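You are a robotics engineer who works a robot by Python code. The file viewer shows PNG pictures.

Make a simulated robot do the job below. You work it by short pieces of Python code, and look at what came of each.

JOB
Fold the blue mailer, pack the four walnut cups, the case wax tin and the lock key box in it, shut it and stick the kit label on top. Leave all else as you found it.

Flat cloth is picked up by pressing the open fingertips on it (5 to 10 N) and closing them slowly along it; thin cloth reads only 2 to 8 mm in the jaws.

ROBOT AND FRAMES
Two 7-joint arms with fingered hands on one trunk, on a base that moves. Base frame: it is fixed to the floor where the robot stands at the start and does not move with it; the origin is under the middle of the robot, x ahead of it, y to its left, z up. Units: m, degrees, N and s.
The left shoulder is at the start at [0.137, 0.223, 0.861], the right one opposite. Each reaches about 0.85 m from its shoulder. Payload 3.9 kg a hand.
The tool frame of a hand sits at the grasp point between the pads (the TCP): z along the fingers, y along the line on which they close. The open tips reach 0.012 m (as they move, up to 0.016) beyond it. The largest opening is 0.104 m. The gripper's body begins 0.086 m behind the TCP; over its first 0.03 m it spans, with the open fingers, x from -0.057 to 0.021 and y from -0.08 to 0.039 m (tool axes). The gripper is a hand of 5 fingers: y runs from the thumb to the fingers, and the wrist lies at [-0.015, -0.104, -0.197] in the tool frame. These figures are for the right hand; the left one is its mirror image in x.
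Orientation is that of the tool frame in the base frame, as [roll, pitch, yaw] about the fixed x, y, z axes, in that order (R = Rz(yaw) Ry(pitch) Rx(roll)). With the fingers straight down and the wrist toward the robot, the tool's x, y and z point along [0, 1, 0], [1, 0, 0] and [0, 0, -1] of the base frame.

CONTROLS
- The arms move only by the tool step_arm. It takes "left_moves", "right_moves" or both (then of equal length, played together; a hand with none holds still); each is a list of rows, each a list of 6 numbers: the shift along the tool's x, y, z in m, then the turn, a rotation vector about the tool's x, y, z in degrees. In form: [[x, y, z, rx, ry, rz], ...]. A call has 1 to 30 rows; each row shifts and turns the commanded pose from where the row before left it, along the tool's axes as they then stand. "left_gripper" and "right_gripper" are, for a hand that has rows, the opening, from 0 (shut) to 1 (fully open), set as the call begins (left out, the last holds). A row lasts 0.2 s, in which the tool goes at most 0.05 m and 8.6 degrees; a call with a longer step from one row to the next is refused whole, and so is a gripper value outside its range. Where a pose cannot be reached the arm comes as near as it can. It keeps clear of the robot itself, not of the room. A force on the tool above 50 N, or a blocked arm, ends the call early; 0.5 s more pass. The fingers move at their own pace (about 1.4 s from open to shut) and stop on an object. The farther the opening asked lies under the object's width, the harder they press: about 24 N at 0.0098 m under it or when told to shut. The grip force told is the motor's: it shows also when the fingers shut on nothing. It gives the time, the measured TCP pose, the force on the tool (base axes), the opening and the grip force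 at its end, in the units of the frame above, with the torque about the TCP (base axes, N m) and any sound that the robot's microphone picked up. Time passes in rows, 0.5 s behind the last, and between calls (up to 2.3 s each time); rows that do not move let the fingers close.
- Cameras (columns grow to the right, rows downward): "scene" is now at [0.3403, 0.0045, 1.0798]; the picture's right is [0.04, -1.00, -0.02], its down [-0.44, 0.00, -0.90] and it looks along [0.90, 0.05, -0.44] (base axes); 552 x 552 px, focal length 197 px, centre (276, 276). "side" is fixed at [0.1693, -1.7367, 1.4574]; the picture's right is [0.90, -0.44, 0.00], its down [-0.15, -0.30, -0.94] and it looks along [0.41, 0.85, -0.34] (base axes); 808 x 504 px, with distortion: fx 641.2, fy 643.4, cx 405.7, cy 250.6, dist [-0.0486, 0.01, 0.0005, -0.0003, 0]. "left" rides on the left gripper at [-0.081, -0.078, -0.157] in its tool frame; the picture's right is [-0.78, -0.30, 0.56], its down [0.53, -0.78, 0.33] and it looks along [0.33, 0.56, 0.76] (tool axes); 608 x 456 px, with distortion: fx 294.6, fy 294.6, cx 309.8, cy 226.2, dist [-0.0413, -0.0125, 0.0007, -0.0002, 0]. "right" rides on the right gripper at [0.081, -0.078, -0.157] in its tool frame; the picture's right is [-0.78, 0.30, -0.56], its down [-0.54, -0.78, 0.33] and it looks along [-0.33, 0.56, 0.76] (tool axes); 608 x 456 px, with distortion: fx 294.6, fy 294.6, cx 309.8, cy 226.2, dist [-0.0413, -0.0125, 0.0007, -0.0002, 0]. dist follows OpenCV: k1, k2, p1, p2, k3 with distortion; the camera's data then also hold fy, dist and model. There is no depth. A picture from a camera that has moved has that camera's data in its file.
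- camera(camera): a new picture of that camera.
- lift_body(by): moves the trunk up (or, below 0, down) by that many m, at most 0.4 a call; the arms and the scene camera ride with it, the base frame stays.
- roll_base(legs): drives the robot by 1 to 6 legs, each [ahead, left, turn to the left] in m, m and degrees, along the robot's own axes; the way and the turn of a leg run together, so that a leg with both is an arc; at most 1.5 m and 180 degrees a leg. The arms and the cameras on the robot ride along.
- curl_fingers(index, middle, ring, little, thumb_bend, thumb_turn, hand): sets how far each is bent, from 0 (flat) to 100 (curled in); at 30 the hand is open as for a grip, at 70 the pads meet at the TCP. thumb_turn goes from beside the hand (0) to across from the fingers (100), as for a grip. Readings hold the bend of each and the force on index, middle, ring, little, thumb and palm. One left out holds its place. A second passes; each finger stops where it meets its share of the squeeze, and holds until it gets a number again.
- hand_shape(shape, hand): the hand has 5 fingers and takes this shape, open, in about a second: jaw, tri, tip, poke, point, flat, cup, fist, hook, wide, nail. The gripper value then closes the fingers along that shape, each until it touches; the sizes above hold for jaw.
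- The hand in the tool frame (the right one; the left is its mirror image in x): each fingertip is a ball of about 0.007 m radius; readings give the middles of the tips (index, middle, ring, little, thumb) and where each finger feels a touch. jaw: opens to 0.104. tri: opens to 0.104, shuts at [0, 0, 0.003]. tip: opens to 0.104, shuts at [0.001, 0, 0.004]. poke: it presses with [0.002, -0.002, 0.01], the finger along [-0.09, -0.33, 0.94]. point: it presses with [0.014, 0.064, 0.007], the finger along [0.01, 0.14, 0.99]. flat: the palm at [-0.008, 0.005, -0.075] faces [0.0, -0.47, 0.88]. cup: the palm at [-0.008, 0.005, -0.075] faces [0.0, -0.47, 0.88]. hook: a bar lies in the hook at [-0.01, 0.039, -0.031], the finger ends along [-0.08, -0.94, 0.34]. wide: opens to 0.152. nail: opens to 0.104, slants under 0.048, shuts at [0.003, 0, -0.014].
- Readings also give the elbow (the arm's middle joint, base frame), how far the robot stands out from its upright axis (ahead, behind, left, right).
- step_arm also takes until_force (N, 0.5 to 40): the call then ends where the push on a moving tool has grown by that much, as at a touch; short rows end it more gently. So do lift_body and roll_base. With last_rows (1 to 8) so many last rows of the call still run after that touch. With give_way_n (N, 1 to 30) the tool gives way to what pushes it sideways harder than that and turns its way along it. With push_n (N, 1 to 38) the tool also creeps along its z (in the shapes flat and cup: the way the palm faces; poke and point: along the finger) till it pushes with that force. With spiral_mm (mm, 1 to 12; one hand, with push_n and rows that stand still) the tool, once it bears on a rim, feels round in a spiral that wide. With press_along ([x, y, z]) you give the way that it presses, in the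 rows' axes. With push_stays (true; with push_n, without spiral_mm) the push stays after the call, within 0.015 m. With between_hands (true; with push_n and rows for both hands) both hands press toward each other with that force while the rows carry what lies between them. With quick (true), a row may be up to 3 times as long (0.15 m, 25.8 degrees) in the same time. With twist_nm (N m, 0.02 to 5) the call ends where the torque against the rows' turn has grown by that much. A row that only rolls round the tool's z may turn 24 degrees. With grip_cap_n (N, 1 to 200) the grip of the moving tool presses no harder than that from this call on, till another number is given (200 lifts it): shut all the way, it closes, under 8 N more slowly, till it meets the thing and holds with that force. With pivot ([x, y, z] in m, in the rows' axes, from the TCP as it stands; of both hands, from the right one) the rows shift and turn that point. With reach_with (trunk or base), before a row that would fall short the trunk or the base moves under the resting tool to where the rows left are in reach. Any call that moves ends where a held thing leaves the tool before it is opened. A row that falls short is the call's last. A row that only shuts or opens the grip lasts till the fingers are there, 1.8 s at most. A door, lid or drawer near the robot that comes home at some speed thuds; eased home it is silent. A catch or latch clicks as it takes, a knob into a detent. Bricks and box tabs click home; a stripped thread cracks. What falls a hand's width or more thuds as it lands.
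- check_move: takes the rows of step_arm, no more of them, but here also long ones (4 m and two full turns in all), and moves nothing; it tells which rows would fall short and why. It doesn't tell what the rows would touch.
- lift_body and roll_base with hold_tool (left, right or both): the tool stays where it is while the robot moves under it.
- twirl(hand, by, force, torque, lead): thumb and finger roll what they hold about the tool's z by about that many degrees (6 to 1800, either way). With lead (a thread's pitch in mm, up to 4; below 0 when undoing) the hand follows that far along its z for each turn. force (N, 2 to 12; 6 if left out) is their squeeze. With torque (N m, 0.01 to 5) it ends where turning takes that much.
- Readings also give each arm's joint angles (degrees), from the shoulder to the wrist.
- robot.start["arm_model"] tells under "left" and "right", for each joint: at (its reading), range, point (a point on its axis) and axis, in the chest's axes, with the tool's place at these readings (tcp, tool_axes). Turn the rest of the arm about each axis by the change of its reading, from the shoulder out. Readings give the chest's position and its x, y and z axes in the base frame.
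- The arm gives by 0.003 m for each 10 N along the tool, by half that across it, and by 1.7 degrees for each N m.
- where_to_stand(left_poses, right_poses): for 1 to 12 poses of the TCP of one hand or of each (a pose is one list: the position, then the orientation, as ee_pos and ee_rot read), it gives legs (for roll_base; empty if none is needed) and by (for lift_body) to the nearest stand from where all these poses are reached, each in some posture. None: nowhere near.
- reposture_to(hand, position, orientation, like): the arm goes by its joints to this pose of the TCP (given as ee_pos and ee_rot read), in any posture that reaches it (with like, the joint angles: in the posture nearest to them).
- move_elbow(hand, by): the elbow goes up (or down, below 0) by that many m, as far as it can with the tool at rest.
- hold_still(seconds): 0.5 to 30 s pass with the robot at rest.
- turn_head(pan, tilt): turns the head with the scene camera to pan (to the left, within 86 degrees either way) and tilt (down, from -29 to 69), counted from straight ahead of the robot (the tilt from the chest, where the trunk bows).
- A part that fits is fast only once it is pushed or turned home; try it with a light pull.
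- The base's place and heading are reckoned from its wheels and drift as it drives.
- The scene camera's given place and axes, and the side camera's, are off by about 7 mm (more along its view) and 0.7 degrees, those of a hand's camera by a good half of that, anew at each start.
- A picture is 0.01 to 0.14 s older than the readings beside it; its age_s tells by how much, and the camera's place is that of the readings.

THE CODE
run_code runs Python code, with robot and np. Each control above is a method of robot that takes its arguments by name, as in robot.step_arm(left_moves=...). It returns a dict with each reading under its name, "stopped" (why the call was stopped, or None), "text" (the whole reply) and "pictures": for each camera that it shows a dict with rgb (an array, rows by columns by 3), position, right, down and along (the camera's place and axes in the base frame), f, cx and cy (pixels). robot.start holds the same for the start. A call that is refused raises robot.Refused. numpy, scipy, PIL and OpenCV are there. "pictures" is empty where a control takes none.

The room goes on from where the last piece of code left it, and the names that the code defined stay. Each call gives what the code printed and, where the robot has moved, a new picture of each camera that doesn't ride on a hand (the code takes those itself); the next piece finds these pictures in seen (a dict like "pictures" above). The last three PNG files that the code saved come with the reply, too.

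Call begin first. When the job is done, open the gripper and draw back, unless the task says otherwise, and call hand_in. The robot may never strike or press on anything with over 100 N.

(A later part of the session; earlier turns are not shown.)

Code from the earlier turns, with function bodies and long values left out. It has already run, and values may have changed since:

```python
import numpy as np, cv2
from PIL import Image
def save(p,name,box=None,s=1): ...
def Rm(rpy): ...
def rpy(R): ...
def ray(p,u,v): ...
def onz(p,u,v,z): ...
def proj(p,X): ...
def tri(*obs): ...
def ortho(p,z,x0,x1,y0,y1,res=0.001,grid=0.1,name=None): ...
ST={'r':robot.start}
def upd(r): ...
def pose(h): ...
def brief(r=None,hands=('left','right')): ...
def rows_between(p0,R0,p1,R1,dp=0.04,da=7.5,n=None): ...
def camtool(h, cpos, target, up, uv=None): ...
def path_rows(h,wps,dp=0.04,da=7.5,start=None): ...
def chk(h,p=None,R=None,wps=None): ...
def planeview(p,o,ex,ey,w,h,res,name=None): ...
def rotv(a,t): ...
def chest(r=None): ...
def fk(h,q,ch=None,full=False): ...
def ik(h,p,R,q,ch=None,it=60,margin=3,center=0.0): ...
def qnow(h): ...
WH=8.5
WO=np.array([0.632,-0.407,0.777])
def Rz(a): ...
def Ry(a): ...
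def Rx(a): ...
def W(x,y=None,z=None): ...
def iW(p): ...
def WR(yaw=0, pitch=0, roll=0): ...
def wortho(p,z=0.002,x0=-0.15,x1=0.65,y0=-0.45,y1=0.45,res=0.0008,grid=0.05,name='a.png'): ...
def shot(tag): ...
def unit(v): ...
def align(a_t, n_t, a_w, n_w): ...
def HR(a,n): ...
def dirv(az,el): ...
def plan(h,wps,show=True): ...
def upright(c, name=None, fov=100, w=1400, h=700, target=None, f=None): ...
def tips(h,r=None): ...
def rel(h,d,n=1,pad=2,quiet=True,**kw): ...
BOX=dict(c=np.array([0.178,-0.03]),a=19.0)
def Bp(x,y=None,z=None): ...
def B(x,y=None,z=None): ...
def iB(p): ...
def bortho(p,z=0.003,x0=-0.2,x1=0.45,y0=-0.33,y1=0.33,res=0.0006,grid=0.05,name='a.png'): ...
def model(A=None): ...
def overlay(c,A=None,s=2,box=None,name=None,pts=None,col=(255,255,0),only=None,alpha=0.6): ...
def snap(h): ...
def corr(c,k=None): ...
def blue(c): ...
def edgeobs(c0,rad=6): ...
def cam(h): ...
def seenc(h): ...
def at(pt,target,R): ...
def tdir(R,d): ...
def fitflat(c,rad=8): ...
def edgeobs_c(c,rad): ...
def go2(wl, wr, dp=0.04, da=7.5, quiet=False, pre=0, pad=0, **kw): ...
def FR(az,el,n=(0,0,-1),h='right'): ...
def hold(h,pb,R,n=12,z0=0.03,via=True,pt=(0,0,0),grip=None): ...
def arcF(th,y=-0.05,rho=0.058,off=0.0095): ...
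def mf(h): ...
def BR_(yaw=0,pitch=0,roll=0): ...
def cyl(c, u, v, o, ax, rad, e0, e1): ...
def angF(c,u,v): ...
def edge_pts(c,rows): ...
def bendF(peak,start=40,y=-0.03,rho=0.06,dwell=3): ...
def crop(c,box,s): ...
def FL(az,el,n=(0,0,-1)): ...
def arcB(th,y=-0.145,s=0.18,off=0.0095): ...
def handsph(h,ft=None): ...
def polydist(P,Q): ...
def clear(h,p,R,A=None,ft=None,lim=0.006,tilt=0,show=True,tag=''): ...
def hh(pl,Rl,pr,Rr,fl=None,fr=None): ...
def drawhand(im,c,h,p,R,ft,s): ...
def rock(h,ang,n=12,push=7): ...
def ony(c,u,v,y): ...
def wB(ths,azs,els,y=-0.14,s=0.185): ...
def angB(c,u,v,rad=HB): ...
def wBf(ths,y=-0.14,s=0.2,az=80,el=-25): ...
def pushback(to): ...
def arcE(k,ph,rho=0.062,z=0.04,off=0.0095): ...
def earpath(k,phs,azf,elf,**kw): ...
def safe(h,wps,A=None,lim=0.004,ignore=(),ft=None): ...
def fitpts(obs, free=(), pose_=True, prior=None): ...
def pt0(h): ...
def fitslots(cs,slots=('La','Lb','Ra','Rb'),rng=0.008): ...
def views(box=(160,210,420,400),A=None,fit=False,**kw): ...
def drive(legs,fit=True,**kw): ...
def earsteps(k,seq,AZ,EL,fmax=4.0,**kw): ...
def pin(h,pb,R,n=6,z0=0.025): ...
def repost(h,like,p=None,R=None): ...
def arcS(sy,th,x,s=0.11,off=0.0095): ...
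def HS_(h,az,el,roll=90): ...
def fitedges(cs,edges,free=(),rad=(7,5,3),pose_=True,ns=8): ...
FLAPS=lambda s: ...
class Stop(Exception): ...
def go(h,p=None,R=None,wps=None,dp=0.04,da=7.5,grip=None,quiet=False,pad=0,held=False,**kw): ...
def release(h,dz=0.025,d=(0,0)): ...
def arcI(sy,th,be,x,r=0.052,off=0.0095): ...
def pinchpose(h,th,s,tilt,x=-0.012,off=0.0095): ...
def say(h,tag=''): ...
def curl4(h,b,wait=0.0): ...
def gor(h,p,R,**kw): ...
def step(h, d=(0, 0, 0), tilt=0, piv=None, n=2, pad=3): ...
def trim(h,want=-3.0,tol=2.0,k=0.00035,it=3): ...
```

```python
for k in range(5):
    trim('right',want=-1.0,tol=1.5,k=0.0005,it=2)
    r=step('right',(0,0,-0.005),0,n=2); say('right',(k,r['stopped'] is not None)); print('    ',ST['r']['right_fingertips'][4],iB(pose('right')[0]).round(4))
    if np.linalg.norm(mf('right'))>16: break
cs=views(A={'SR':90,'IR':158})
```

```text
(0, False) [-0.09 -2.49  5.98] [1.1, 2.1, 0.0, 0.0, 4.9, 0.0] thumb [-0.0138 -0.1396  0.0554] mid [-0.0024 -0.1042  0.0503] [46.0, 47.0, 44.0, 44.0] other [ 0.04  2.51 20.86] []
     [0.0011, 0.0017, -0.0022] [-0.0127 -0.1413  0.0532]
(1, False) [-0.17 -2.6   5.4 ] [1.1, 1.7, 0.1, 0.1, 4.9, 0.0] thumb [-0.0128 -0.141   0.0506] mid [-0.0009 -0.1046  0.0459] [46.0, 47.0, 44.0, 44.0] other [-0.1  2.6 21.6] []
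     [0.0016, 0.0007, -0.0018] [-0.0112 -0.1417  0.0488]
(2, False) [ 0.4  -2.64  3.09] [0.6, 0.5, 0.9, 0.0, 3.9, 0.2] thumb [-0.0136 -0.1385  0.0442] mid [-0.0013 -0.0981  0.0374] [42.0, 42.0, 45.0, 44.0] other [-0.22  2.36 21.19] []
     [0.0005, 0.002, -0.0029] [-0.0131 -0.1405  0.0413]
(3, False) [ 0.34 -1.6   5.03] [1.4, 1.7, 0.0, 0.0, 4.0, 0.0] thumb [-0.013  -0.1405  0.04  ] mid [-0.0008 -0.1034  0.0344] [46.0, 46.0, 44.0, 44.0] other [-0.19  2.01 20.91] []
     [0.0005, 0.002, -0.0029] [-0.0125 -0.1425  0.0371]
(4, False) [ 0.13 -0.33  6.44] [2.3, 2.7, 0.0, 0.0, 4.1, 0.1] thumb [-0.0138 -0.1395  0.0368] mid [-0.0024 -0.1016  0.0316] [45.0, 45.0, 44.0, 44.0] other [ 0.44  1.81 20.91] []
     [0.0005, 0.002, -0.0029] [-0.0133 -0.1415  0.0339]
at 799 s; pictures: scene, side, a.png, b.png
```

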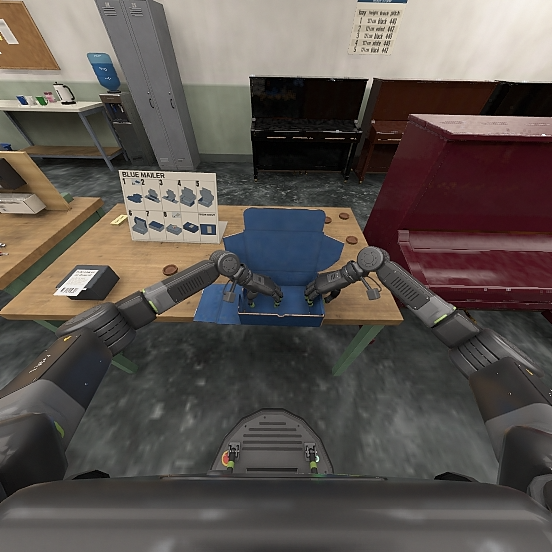

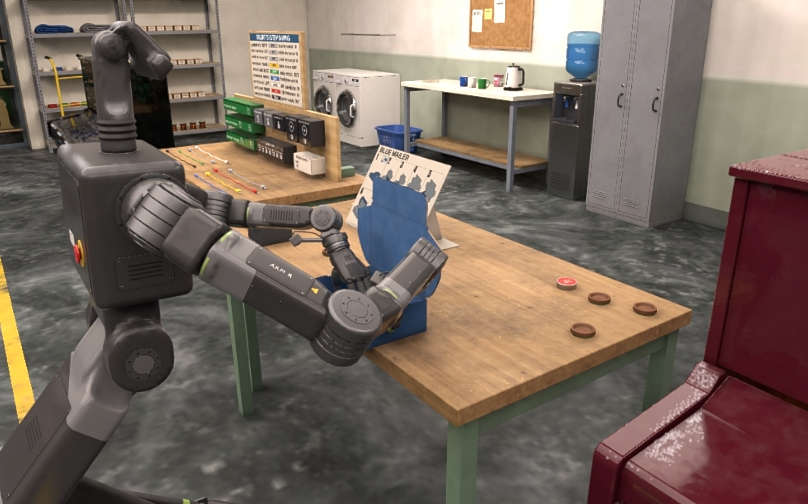

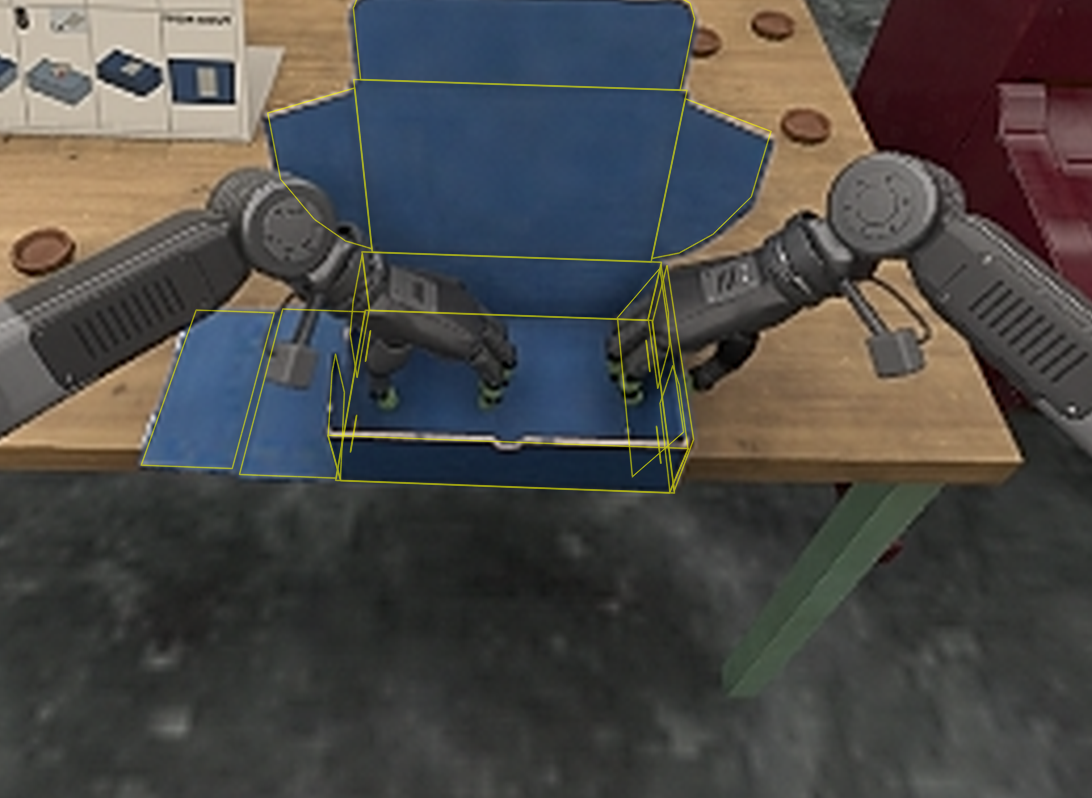

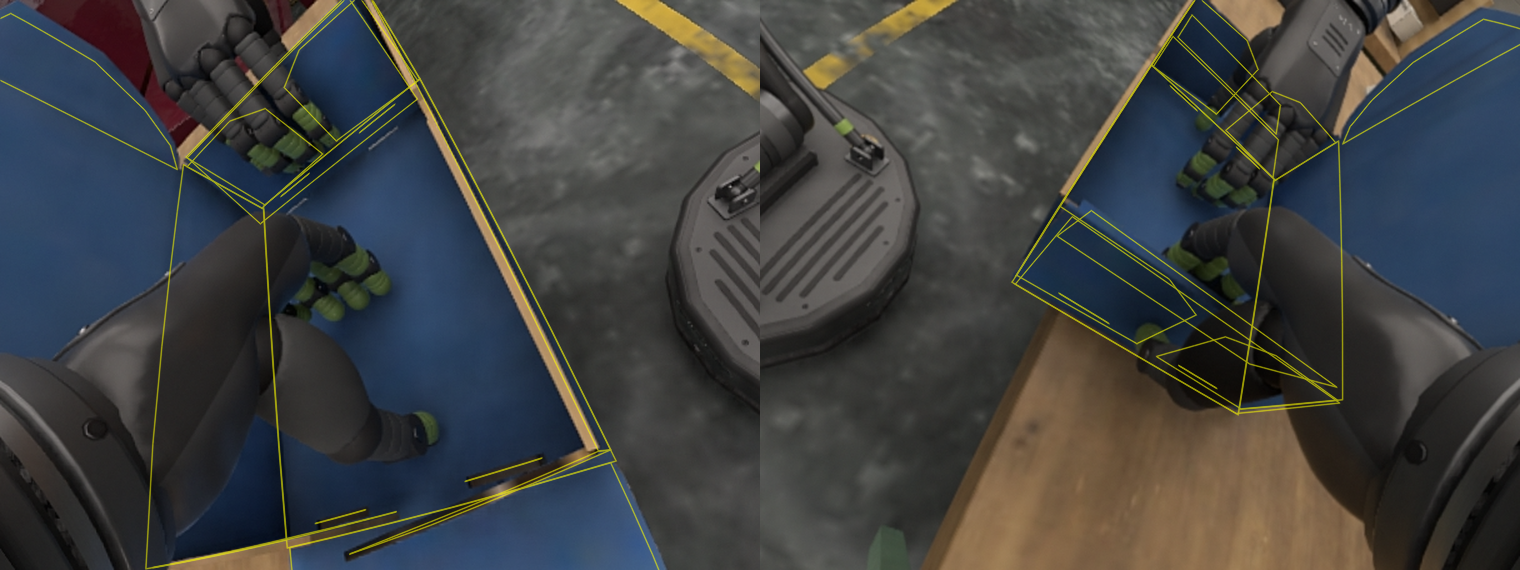

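```python
def snd(r=None):
    r=r or ST['r']; known=('t:','left_','right_','trunk travel','robot x','stands out','chest ','head pan','at ','right joints','left joints')
    return [l for l in r['text'].split('\n') if not l.startswith(known)]
step('right',(0,0,0.003),0,n=1); say('right')
for b in (50,55,60,65):
    curl4('right',b); say('right',b); print('   ',snd())
    trim('right',want=-1.0,tol=3,k=0.0004,it=2); say('right','  trim'); print('   ',snd())
cs=views(A={'SR':90,'IR':180})
```

```text
[0.28 0.5  2.8 ] [1.7, 2.0, 0.0, 0.0, 3.0, 0.1] thumb [-0.0137 -0.141   0.037 ] mid [-0.0022 -0.103   0.0316] [45.0, 45.0, 44.0, 44.0] other [-0.16  0.88 21.6 ] []
50 [0.51 2.64 3.37] [2.9, 3.4, 2.3, 0.1, 6.3, 0.0] thumb [-0.0151 -0.14    0.036 ] mid [-0.0025 -0.1049  0.03  ] [48.0, 48.0, 50.0, 45.0] other [-0.1   1.47 21.15] []
    []
  trim [1.16 1.2  3.08] [2.6, 3.1, 2.1, 0.0, 6.3, 0.0] thumb [-0.0142 -0.1403  0.0366] mid [-0.0026 -0.1049  0.0303] [48.0, 48.0, 49.0, 50.0] other [-0.42  1.69 21.11] []
    []
55 [0.57 3.46 3.91] [4.2, 4.9, 4.5, 0.0, 10.6, 0.1] thumb [-0.0152 -0.1402  0.0364] mid [-0.0039 -0.1044  0.0301] [50.0, 50.0, 52.0, 55.0] other [-0.29  1.25 21.78] []
    []
  trim [-0.89  1.85  4.96] [3.9, 4.3, 4.1, 0.0, 10.8, 0.1] thumb [-0.0152 -0.14    0.0364] mid [-0.0027 -0.106   0.0306] [50.0, 50.0, 52.0, 55.0] other [ 0.17  1.05 21.03] []
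    []
60 [0.28 3.67 5.44] [3.5, 4.3, 3.7, 7.3, 14.2, 0.1] thumb [-0.0141 -0.1391  0.0367] mid [-0.0033 -0.1036  0.0321] [52.0, 52.0, 54.0, 60.0] other [-0.19  0.83 21.55] []
    []
  trim [-0.25  1.51  6.8 ] [2.7, 3.9, 3.5, 6.3, 15.6, 0.1] thumb [-0.0139 -0.1387  0.0374] mid [-0.0022 -0.1048  0.0314] [53.0, 52.0, 54.0, 61.0] other [ 0.86  0.49 21.42] []
    []
65 [-0.87  2.57  7.77] [3.2, 4.7, 4.0, 6.4, 15.1, 0.0] thumb [-0.0141 -0.1418  0.0362] mid [-0.002  -0.1078  0.0305] [53.0, 53.0, 55.0, 60.0] other [ 1.05  0.54 21.61] []
    []
  trim [-1.08  0.22  8.82] [2.8, 4.3, 3.8, 6.0, 16.5, 0.0] thumb [-0.0141 -0.1413  0.0364] mid [-0.0018 -0.1073  0.0306] [53.0, 53.0, 55.0, 60.0] other [ 1.79 -0.21 21.2 ] []
    []
at 810 s; pictures: scene, side, a.png, b.png
```

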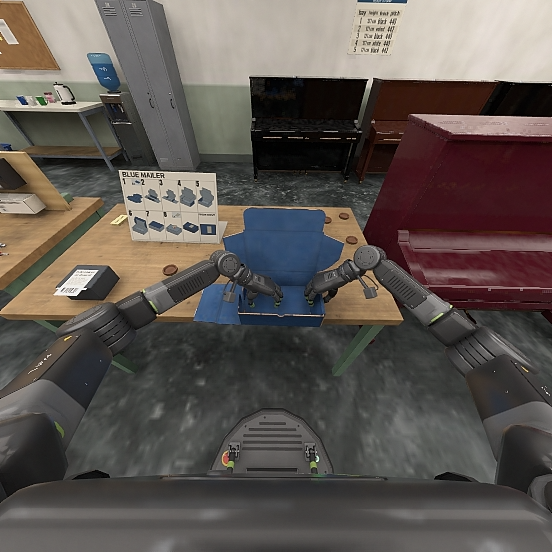

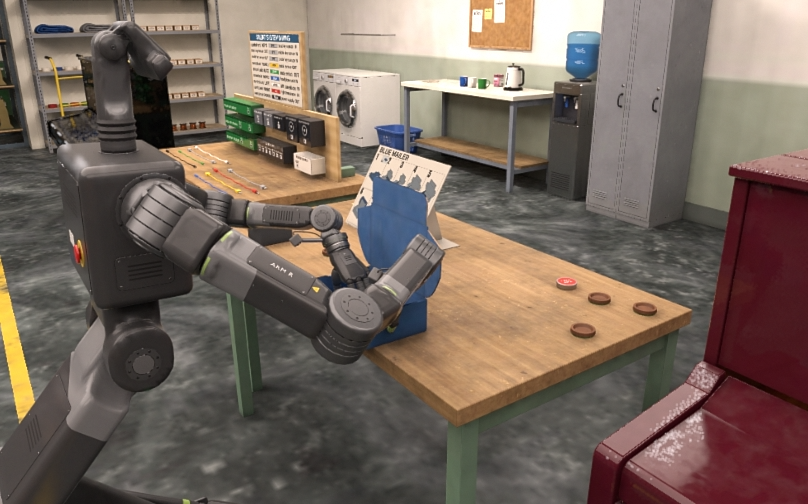

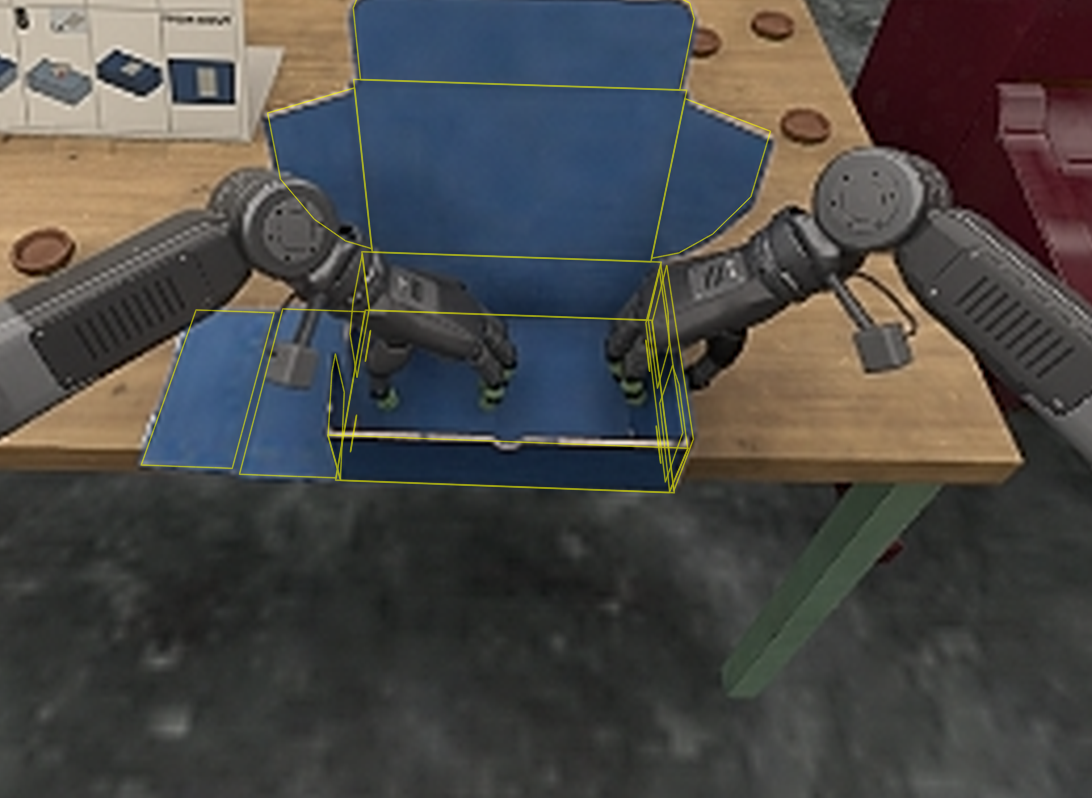

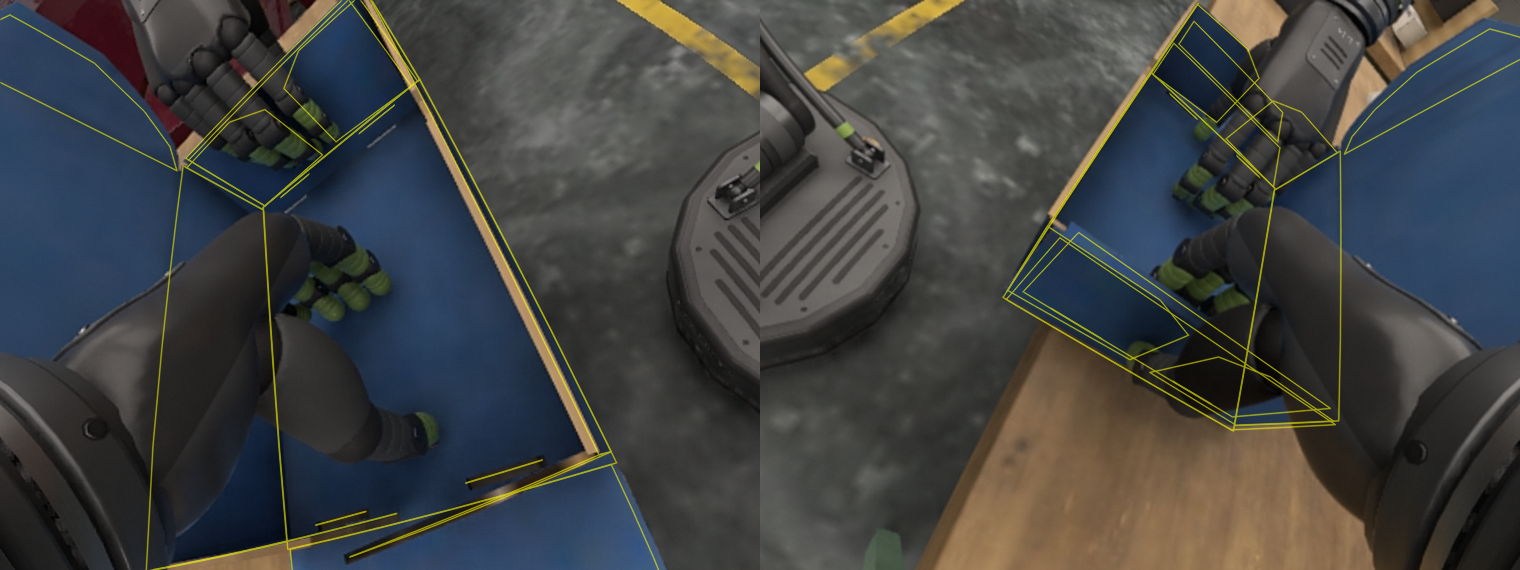

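```python
cs=[cam('scene'),cam('left'),cam('right')]
def gam(a,g=0.6): return (255*(a/255.)**g).astype(np.uint8)
a=gam(crop(cs[1],(130,0,360,200),4)); b=gam(crop(cs[2],(180,130,400,330),4))
Image.fromarray(np.hstack([a,b])).save('b.png')
print([l for l in ST['r']['text'].split('\n') if 'touch' in l]); print(iB(W(tips('right'))).round(4),ST['r']['right_fingertips'],iB(pose('right')[0]).round(4),ST['r']['right_ee_rot'])
for u,v in ((294,117),(316,100),(229,170),(246,158)): print(iB(onz(cs[1],u,v,WO[2]+0.004)).round(4))
```

```text
['left_touch: [-, [0.0081, 0.0404, 0.0129], -, -, [-0.004, -0.0478, 0.0112]]', 'right_touch: [[0.0065, 0.0217, 0.0081], [-0.012, 0.0224, 0.0088], [-0.0291, 0.0201, 0.0041], [-0.0427, 0.0175, -0.0086], [0.0004, -0.0021, 0.0008]]']
[[-0.0193 -0.1073  0.0314]
 [-0.0018 -0.1073  0.0306]
 [ 0.0145 -0.1086  0.0356]
 [ 0.0306 -0.1132  0.0472]
 [-0.0141 -0.1413  0.0364]] [[0.0058, 0.027, 0.0058], [-0.0117, 0.0268, 0.0067], [-0.028, 0.0253, 0.0017], [-0.0441, 0.0206, -0.0098], [0.0009, -0.007, 0.0007]] [-0.0132 -0.1343  0.0371] [179.7, 0.2, -172.3]
[-0.0322 -0.1032  0.004 ]
[-0.0581 -0.103   0.004 ]
[ 0.0569 -0.1007  0.004 ]
[ 0.0319 -0.0989  0.004 ]
at 810 s; pictures: b.png
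```

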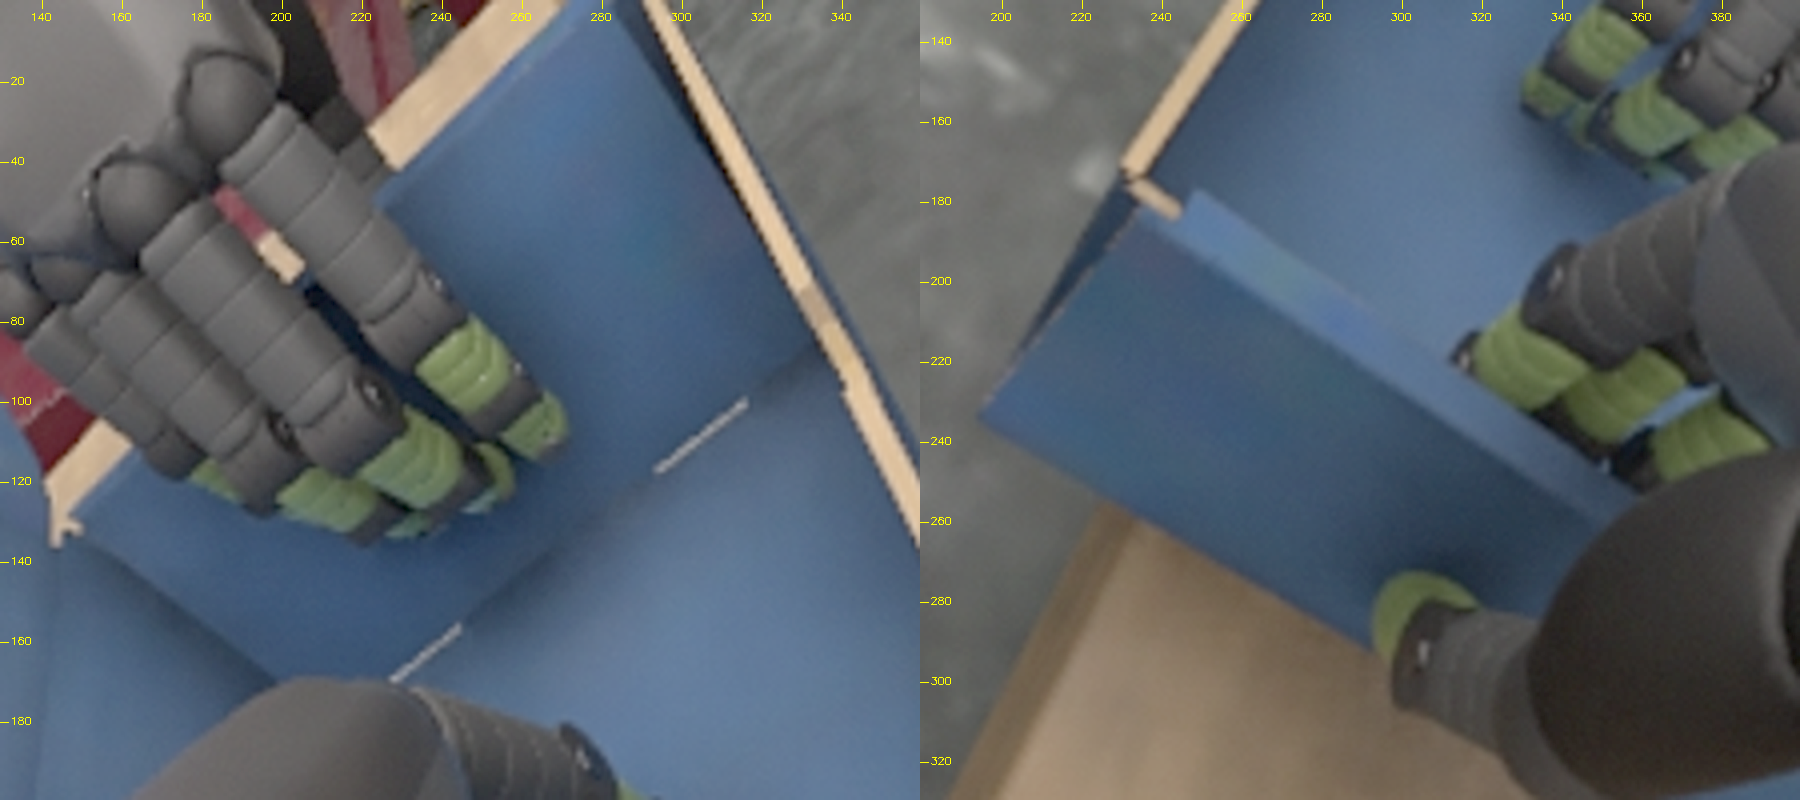

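```python
def st2(tag=''): 
    say('right',tag); print('    ',ST['r']['right_fingertips'][4],iB(pose('right')[0]).round(4),snd())
for k in range(6):
    step('right',(0,0,0.0015),1.5,n=1,pad=4); st2(k)
    if mf('right')[2]<-5: break
curl4('right',68); st2('curl')
cs=views(A={'SR':90,'IR':180})
```

```text
0 [-1.05 -0.04  5.4 ] [2.4, 3.7, 3.4, 5.7, 15.9, 0.0] thumb [-0.0148 -0.1398  0.0357] mid [-0.0025 -0.1065  0.0306] [53.0, 54.0, 56.0, 60.0] other [ 0.91  0.82 20.98] []
     [0.0009, -0.007, 0.0007] [-0.014  -0.1329  0.0366] []
1 [-0.6   1.34  2.92] [2.3, 3.3, 3.5, 6.1, 14.7, 0.1] thumb [-0.0151 -0.1401  0.0357] mid [-0.0026 -0.1068  0.0311] [53.0, 54.0, 56.0, 60.0] other [ 1.01  0.08 22.12] []
     [0.0009, -0.007, 0.0007] [-0.0142 -0.1331  0.0367] []
2 [-1.01  2.15 -0.14] [2.9, 3.8, 3.6, 5.7, 14.5, 0.1] thumb [-0.0153 -0.1399  0.0374] mid [-0.0031 -0.1066  0.0334] [54.0, 54.0, 56.0, 60.0] other [ 0.16  0.53 22.36] []
     [0.0009, -0.007, 0.0007] [-0.0144 -0.133   0.0386] []
3 [-3.11  2.42 -0.09] [2.6, 3.4, 3.3, 5.7, 13.5, 0.0] thumb [-0.015  -0.1401  0.0372] mid [-0.003  -0.1066  0.0341] [55.0, 55.0, 57.0, 60.0] other [ 0.2   0.69 22.03] []
     [0.0009, -0.007, 0.0007] [-0.0141 -0.1332  0.0386] []
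4 [-1.85  1.52 -0.1 ] [1.9, 2.8, 2.9, 5.2, 13.0, 0.1] thumb [-0.0141 -0.1407  0.0385] mid [-0.0011 -0.1086  0.0362] [55.0, 55.0, 57.0, 60.0] other [-0.05  0.92 22.41] []
     [0.0009, -0.007, 0.0007] [-0.0132 -0.1339  0.04  ] []
5 [-1.84  2.12 -0.36] [2.7, 3.3, 3.2, 5.4, 13.2, 0.1] thumb [-0.0146 -0.1392  0.0381] mid [-0.002  -0.1085  0.0365] [56.0, 56.0, 58.0, 60.0] other [ 0.02  1.34 22.45] []
     [0.0008, -0.0078, 0.002] [-0.0138 -0.1318  0.0413] []
curl [-1.15  2.97 -0.17] [5.5, 5.2, 5.5, 0.0, 13.8, 0.0] thumb [-0.013  -0.1391  0.0376] mid [-0.0009 -0.1098  0.0377] [58.0, 58.0, 59.0, 59.0] other [-0.19  0.98 23.  ] []
     [0.0009, -0.0088, 0.0022] [-0.0121 -0.1308  0.0412] []
at 818 s; pictures: scene, side, a.png, b.png
```

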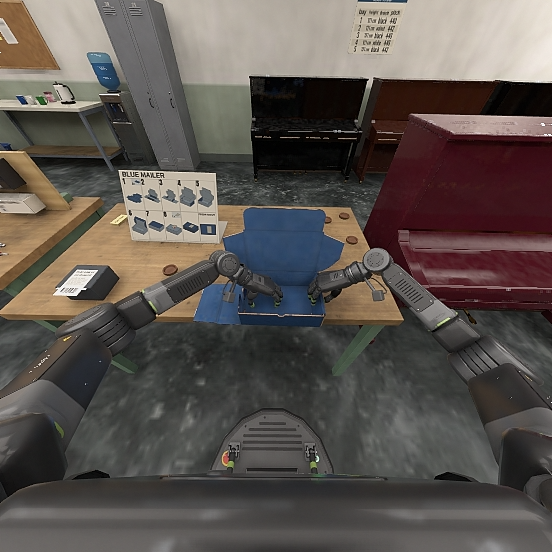

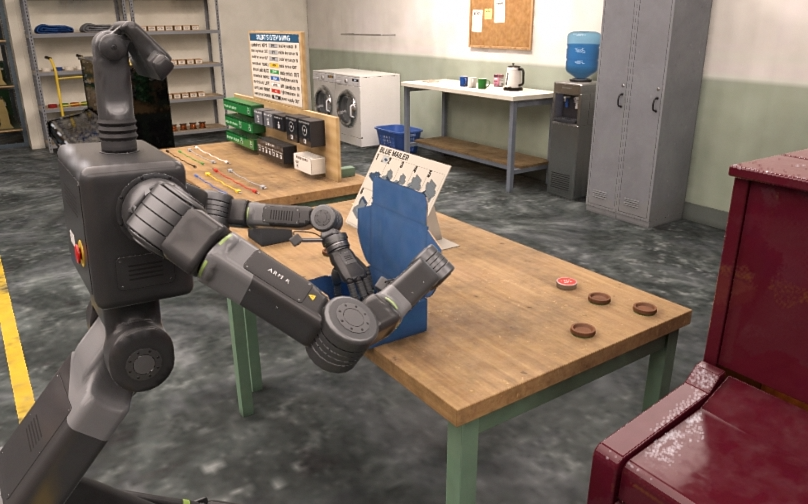

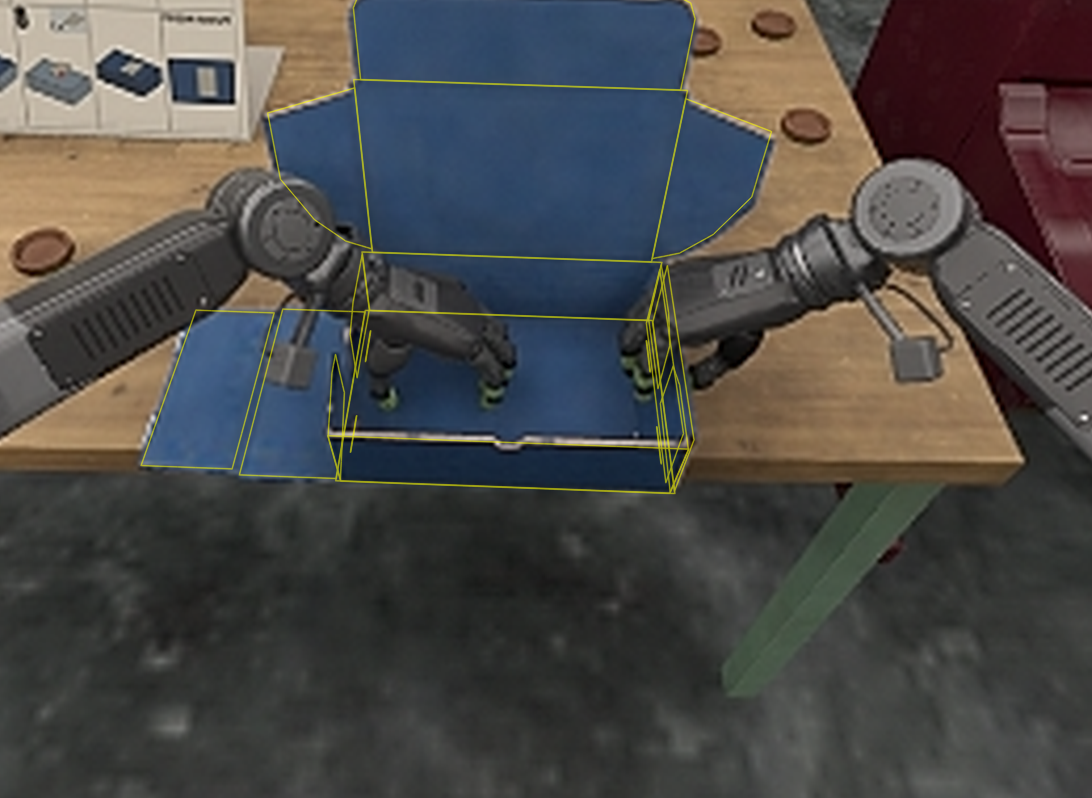

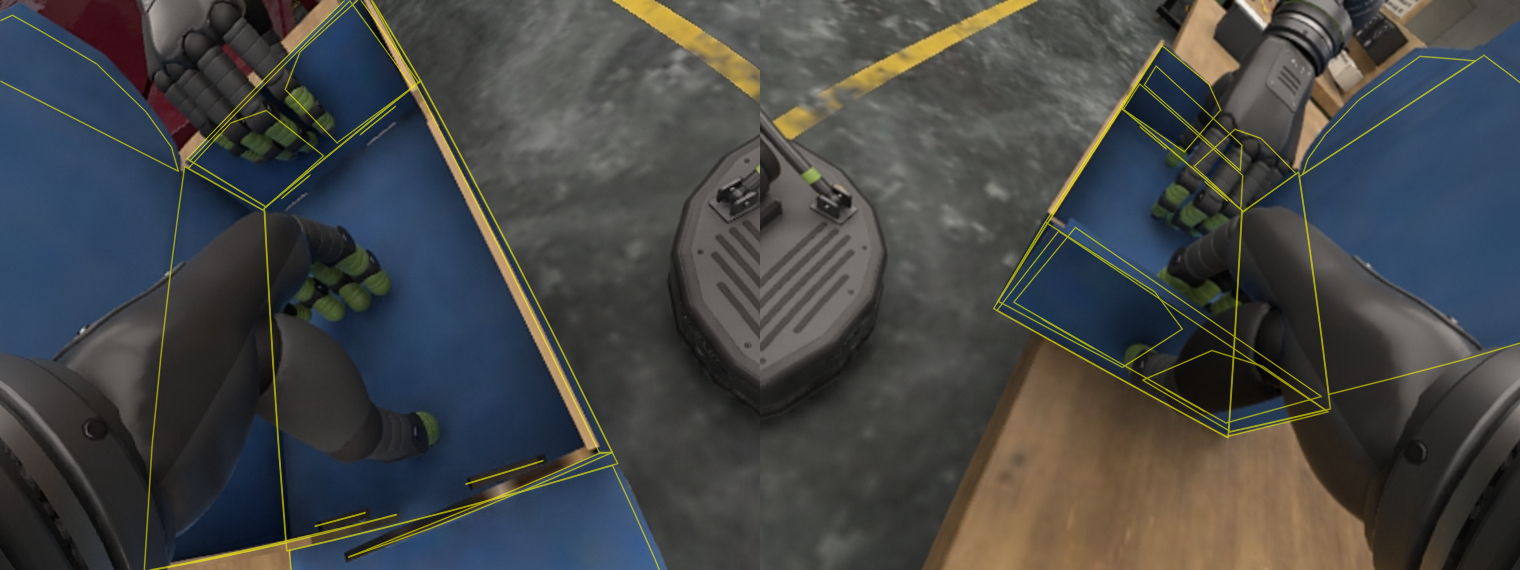

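```python
curl4('right',50); st2('relax')
trim('right',want=-1.5,tol=1.5,k=0.0005,it=3); st2('trim')
for k in range(4):
    step('right',(0,0,-0.0045),-2.2,n=2,pad=2); trim('right',want=-1.0,tol=2,k=0.0005,it=2); st2(k)
print(ST['r']['right_ee_rot'],ST['r']['right_grip_width'])
cs=views(A={'SR':90,'IR':165})
```

```text
relax [0.05 0.42 0.25] [0.1, 0.0, 0.0, 0.1, 0.7, 0.0] thumb [-0.0126 -0.1412  0.0409] mid [-0.0001 -0.1018  0.042 ] [51.0, 51.0, 50.0, 50.0] other [ 0.48  1.13 22.43] []
     [0.0009, -0.0088, 0.0022] [-0.0117 -0.1328  0.0445] []
trim [ 0.37 -1.38  0.76] [0.0, 0.0, 0.1, 0.0, 1.5, 0.0] thumb [-0.0133 -0.143   0.0396] mid [-0.0002 -0.102   0.0408] [51.0, 51.0, 50.0, 50.0] other [ 0.82  1.19 22.67] []
     [0.0015, -0.0104, 0.0021] [-0.0118 -0.133   0.0433] []
0 [ 0.13 -0.97  0.6 ] [0.1, 0.1, 0.1, 0.0, 0.9, 0.0] thumb [-0.0127 -0.1416  0.0358] mid [ 0.0003 -0.1019  0.0345] [51.0, 51.0, 50.0, 50.0] other [ 0.33  1.25 22.85] []
     [0.0014, -0.009, 0.0014] [-0.0113 -0.1328  0.0383] []
1 [-0.62 -0.55  0.54] [0.0, 0.0, 0.1, 0.0, 1.0, 0.0] thumb [-0.0149 -0.1414  0.0314] mid [-0.0019 -0.1017  0.0286] [51.0, 51.0, 50.0, 50.0] other [-0.15  1.18 22.01] []
     [0.0014, -0.009, 0.0014] [-0.0134 -0.1325  0.0335] []
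2 [ 0.17 -0.9   0.45] [0.0, 0.1, 0.1, 0.0, 0.8, 0.1] thumb [-0.0139 -0.1422  0.0264] mid [-0.001  -0.1027  0.022 ] [51.0, 51.0, 50.0, 50.0] other [ 0.55  1.39 22.53] []
     [0.0014, -0.009, 0.0014] [-0.0125 -0.1332  0.0282] []
3 [ 0.32 -1.02  0.54] [0.0, 0.1, 0.1, 0.2, 0.8, 0.0] thumb [-0.0142 -0.1415  0.0229] mid [-0.0013 -0.1022  0.017 ] [51.0, 51.0, 50.0, 50.0] other [ 0.65  0.65 22.02] []
     [0.0014, -0.009, 0.0014] [-0.0128 -0.1325  0.0243] []
[179.8, 0.0, -173.0] 0.0248
at 825 s; pictures: scene, side, a.png, b.png
```

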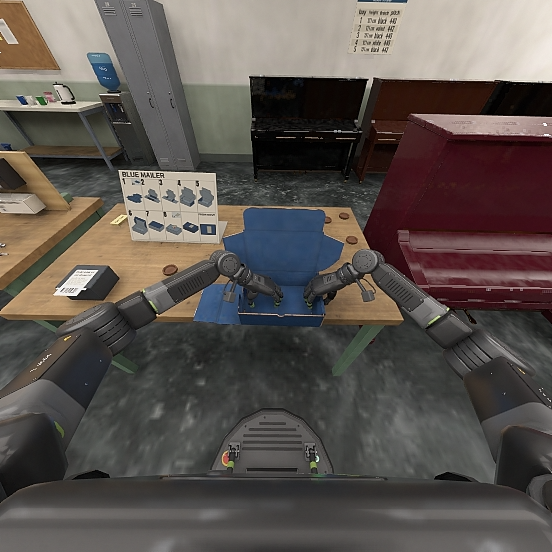

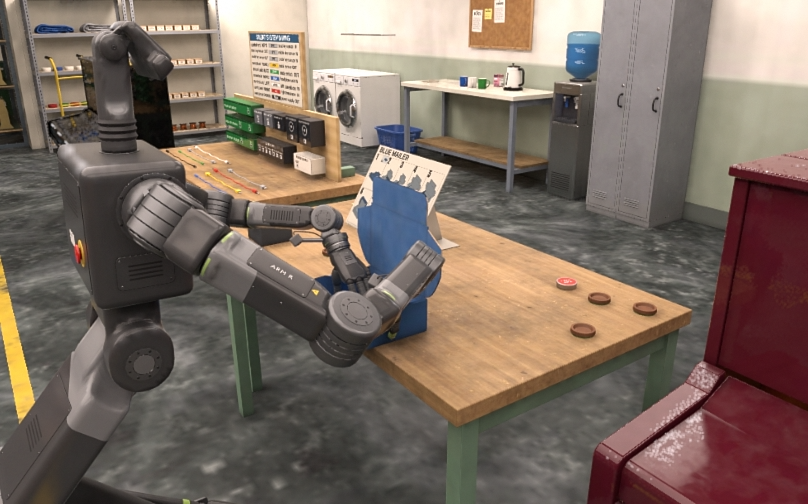

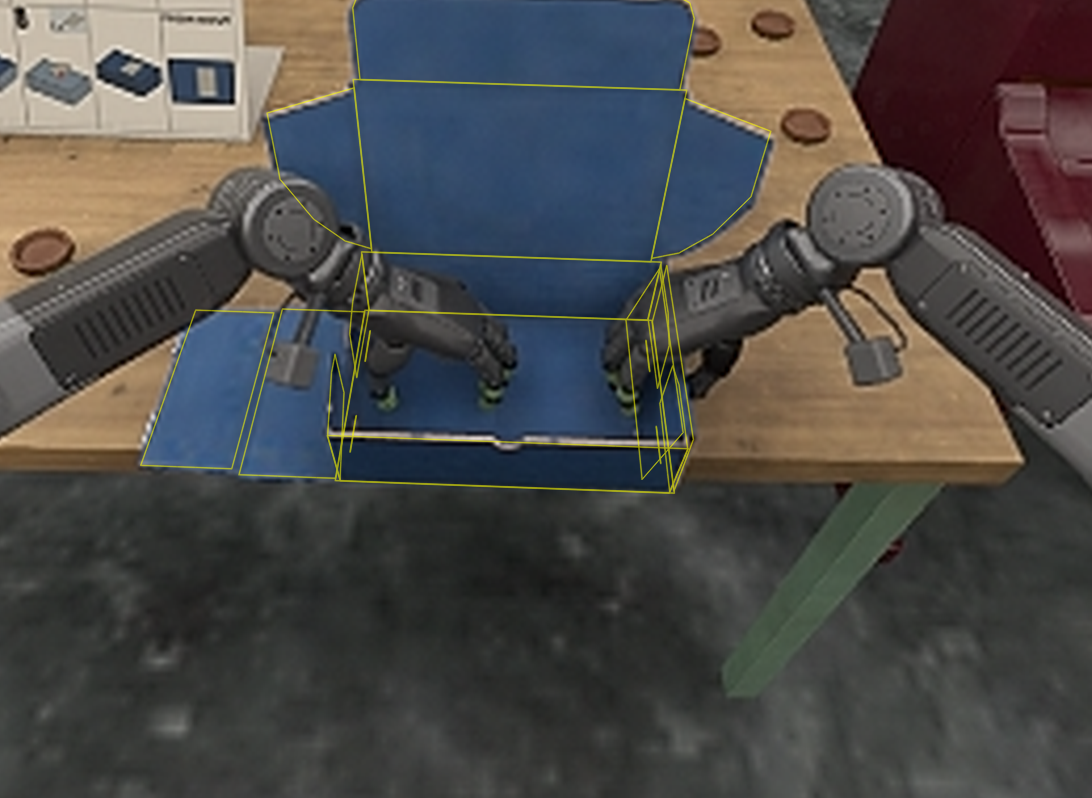

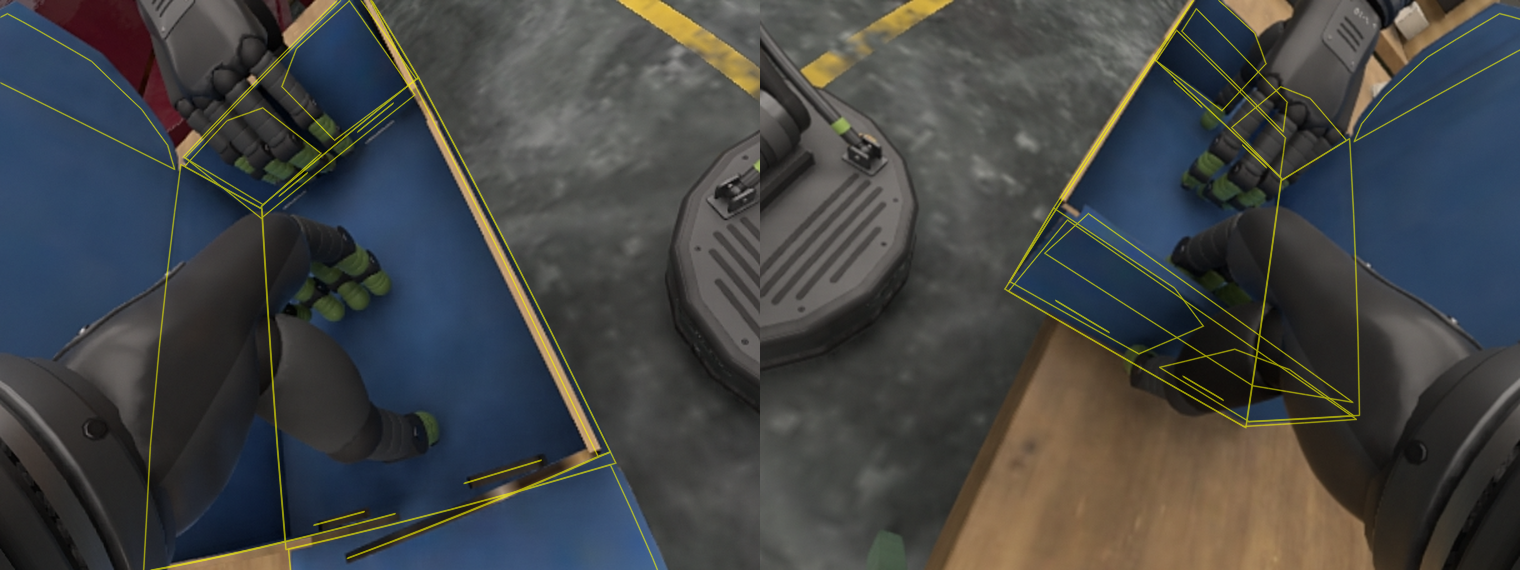

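```python
for b in (58,66):
    curl4('right',b); st2(b); trim('right',want=-1.0,tol=3,k=0.0004,it=2); st2('  trim')
cs=views(A={'SR':90,'IR':175})
```

```text
58 [0.23 0.81 0.2 ] [2.4, 0.6, 1.2, 0.0, 1.6, 0.1] thumb [-0.0143 -0.1402  0.0216] mid [-0.0018 -0.1043  0.0208] [57.0, 56.0, 57.0, 57.0] other [ 0.3   0.59 22.34] []
     [0.0017, -0.0098, 0.0031] [-0.0126 -0.1304  0.0247] []
  trim [0.23 0.81 0.2 ] [2.4, 0.6, 1.2, 0.0, 1.6, 0.1] thumb [-0.0143 -0.1402  0.0216] mid [-0.0018 -0.1043  0.0208] [57.0, 56.0, 57.0, 57.0] other [ 0.3   0.59 22.34] []
     [0.0017, -0.0098, 0.0031] [-0.0126 -0.1304  0.0247] []
66 [-0.23  6.35  1.78] [2.7, 6.5, 2.5, 0.8, 3.7, 0.0] thumb [-0.0146 -0.1406  0.022 ] mid [-0.0019 -0.1071  0.0172] [59.0, 58.0, 59.0, 65.0] other [ 0.87 -0.09 21.9 ] []
     [0.0008, -0.0138, 0.003] [-0.0139 -0.1268  0.0252] []
  trim [-2.51  3.16  3.79] [2.0, 4.0, 2.0, 1.8, 6.2, 0.1] thumb [-0.0161 -0.1412  0.0233] mid [-0.003  -0.1085  0.0197] [60.0, 59.0, 60.0, 67.0] other [ 1.56 -0.19 21.58] []
     [0.0016, -0.0154, 0.0024] [-0.0145 -0.1258  0.0259] []
at 829 s; pictures: scene, side, a.png, b.png
```

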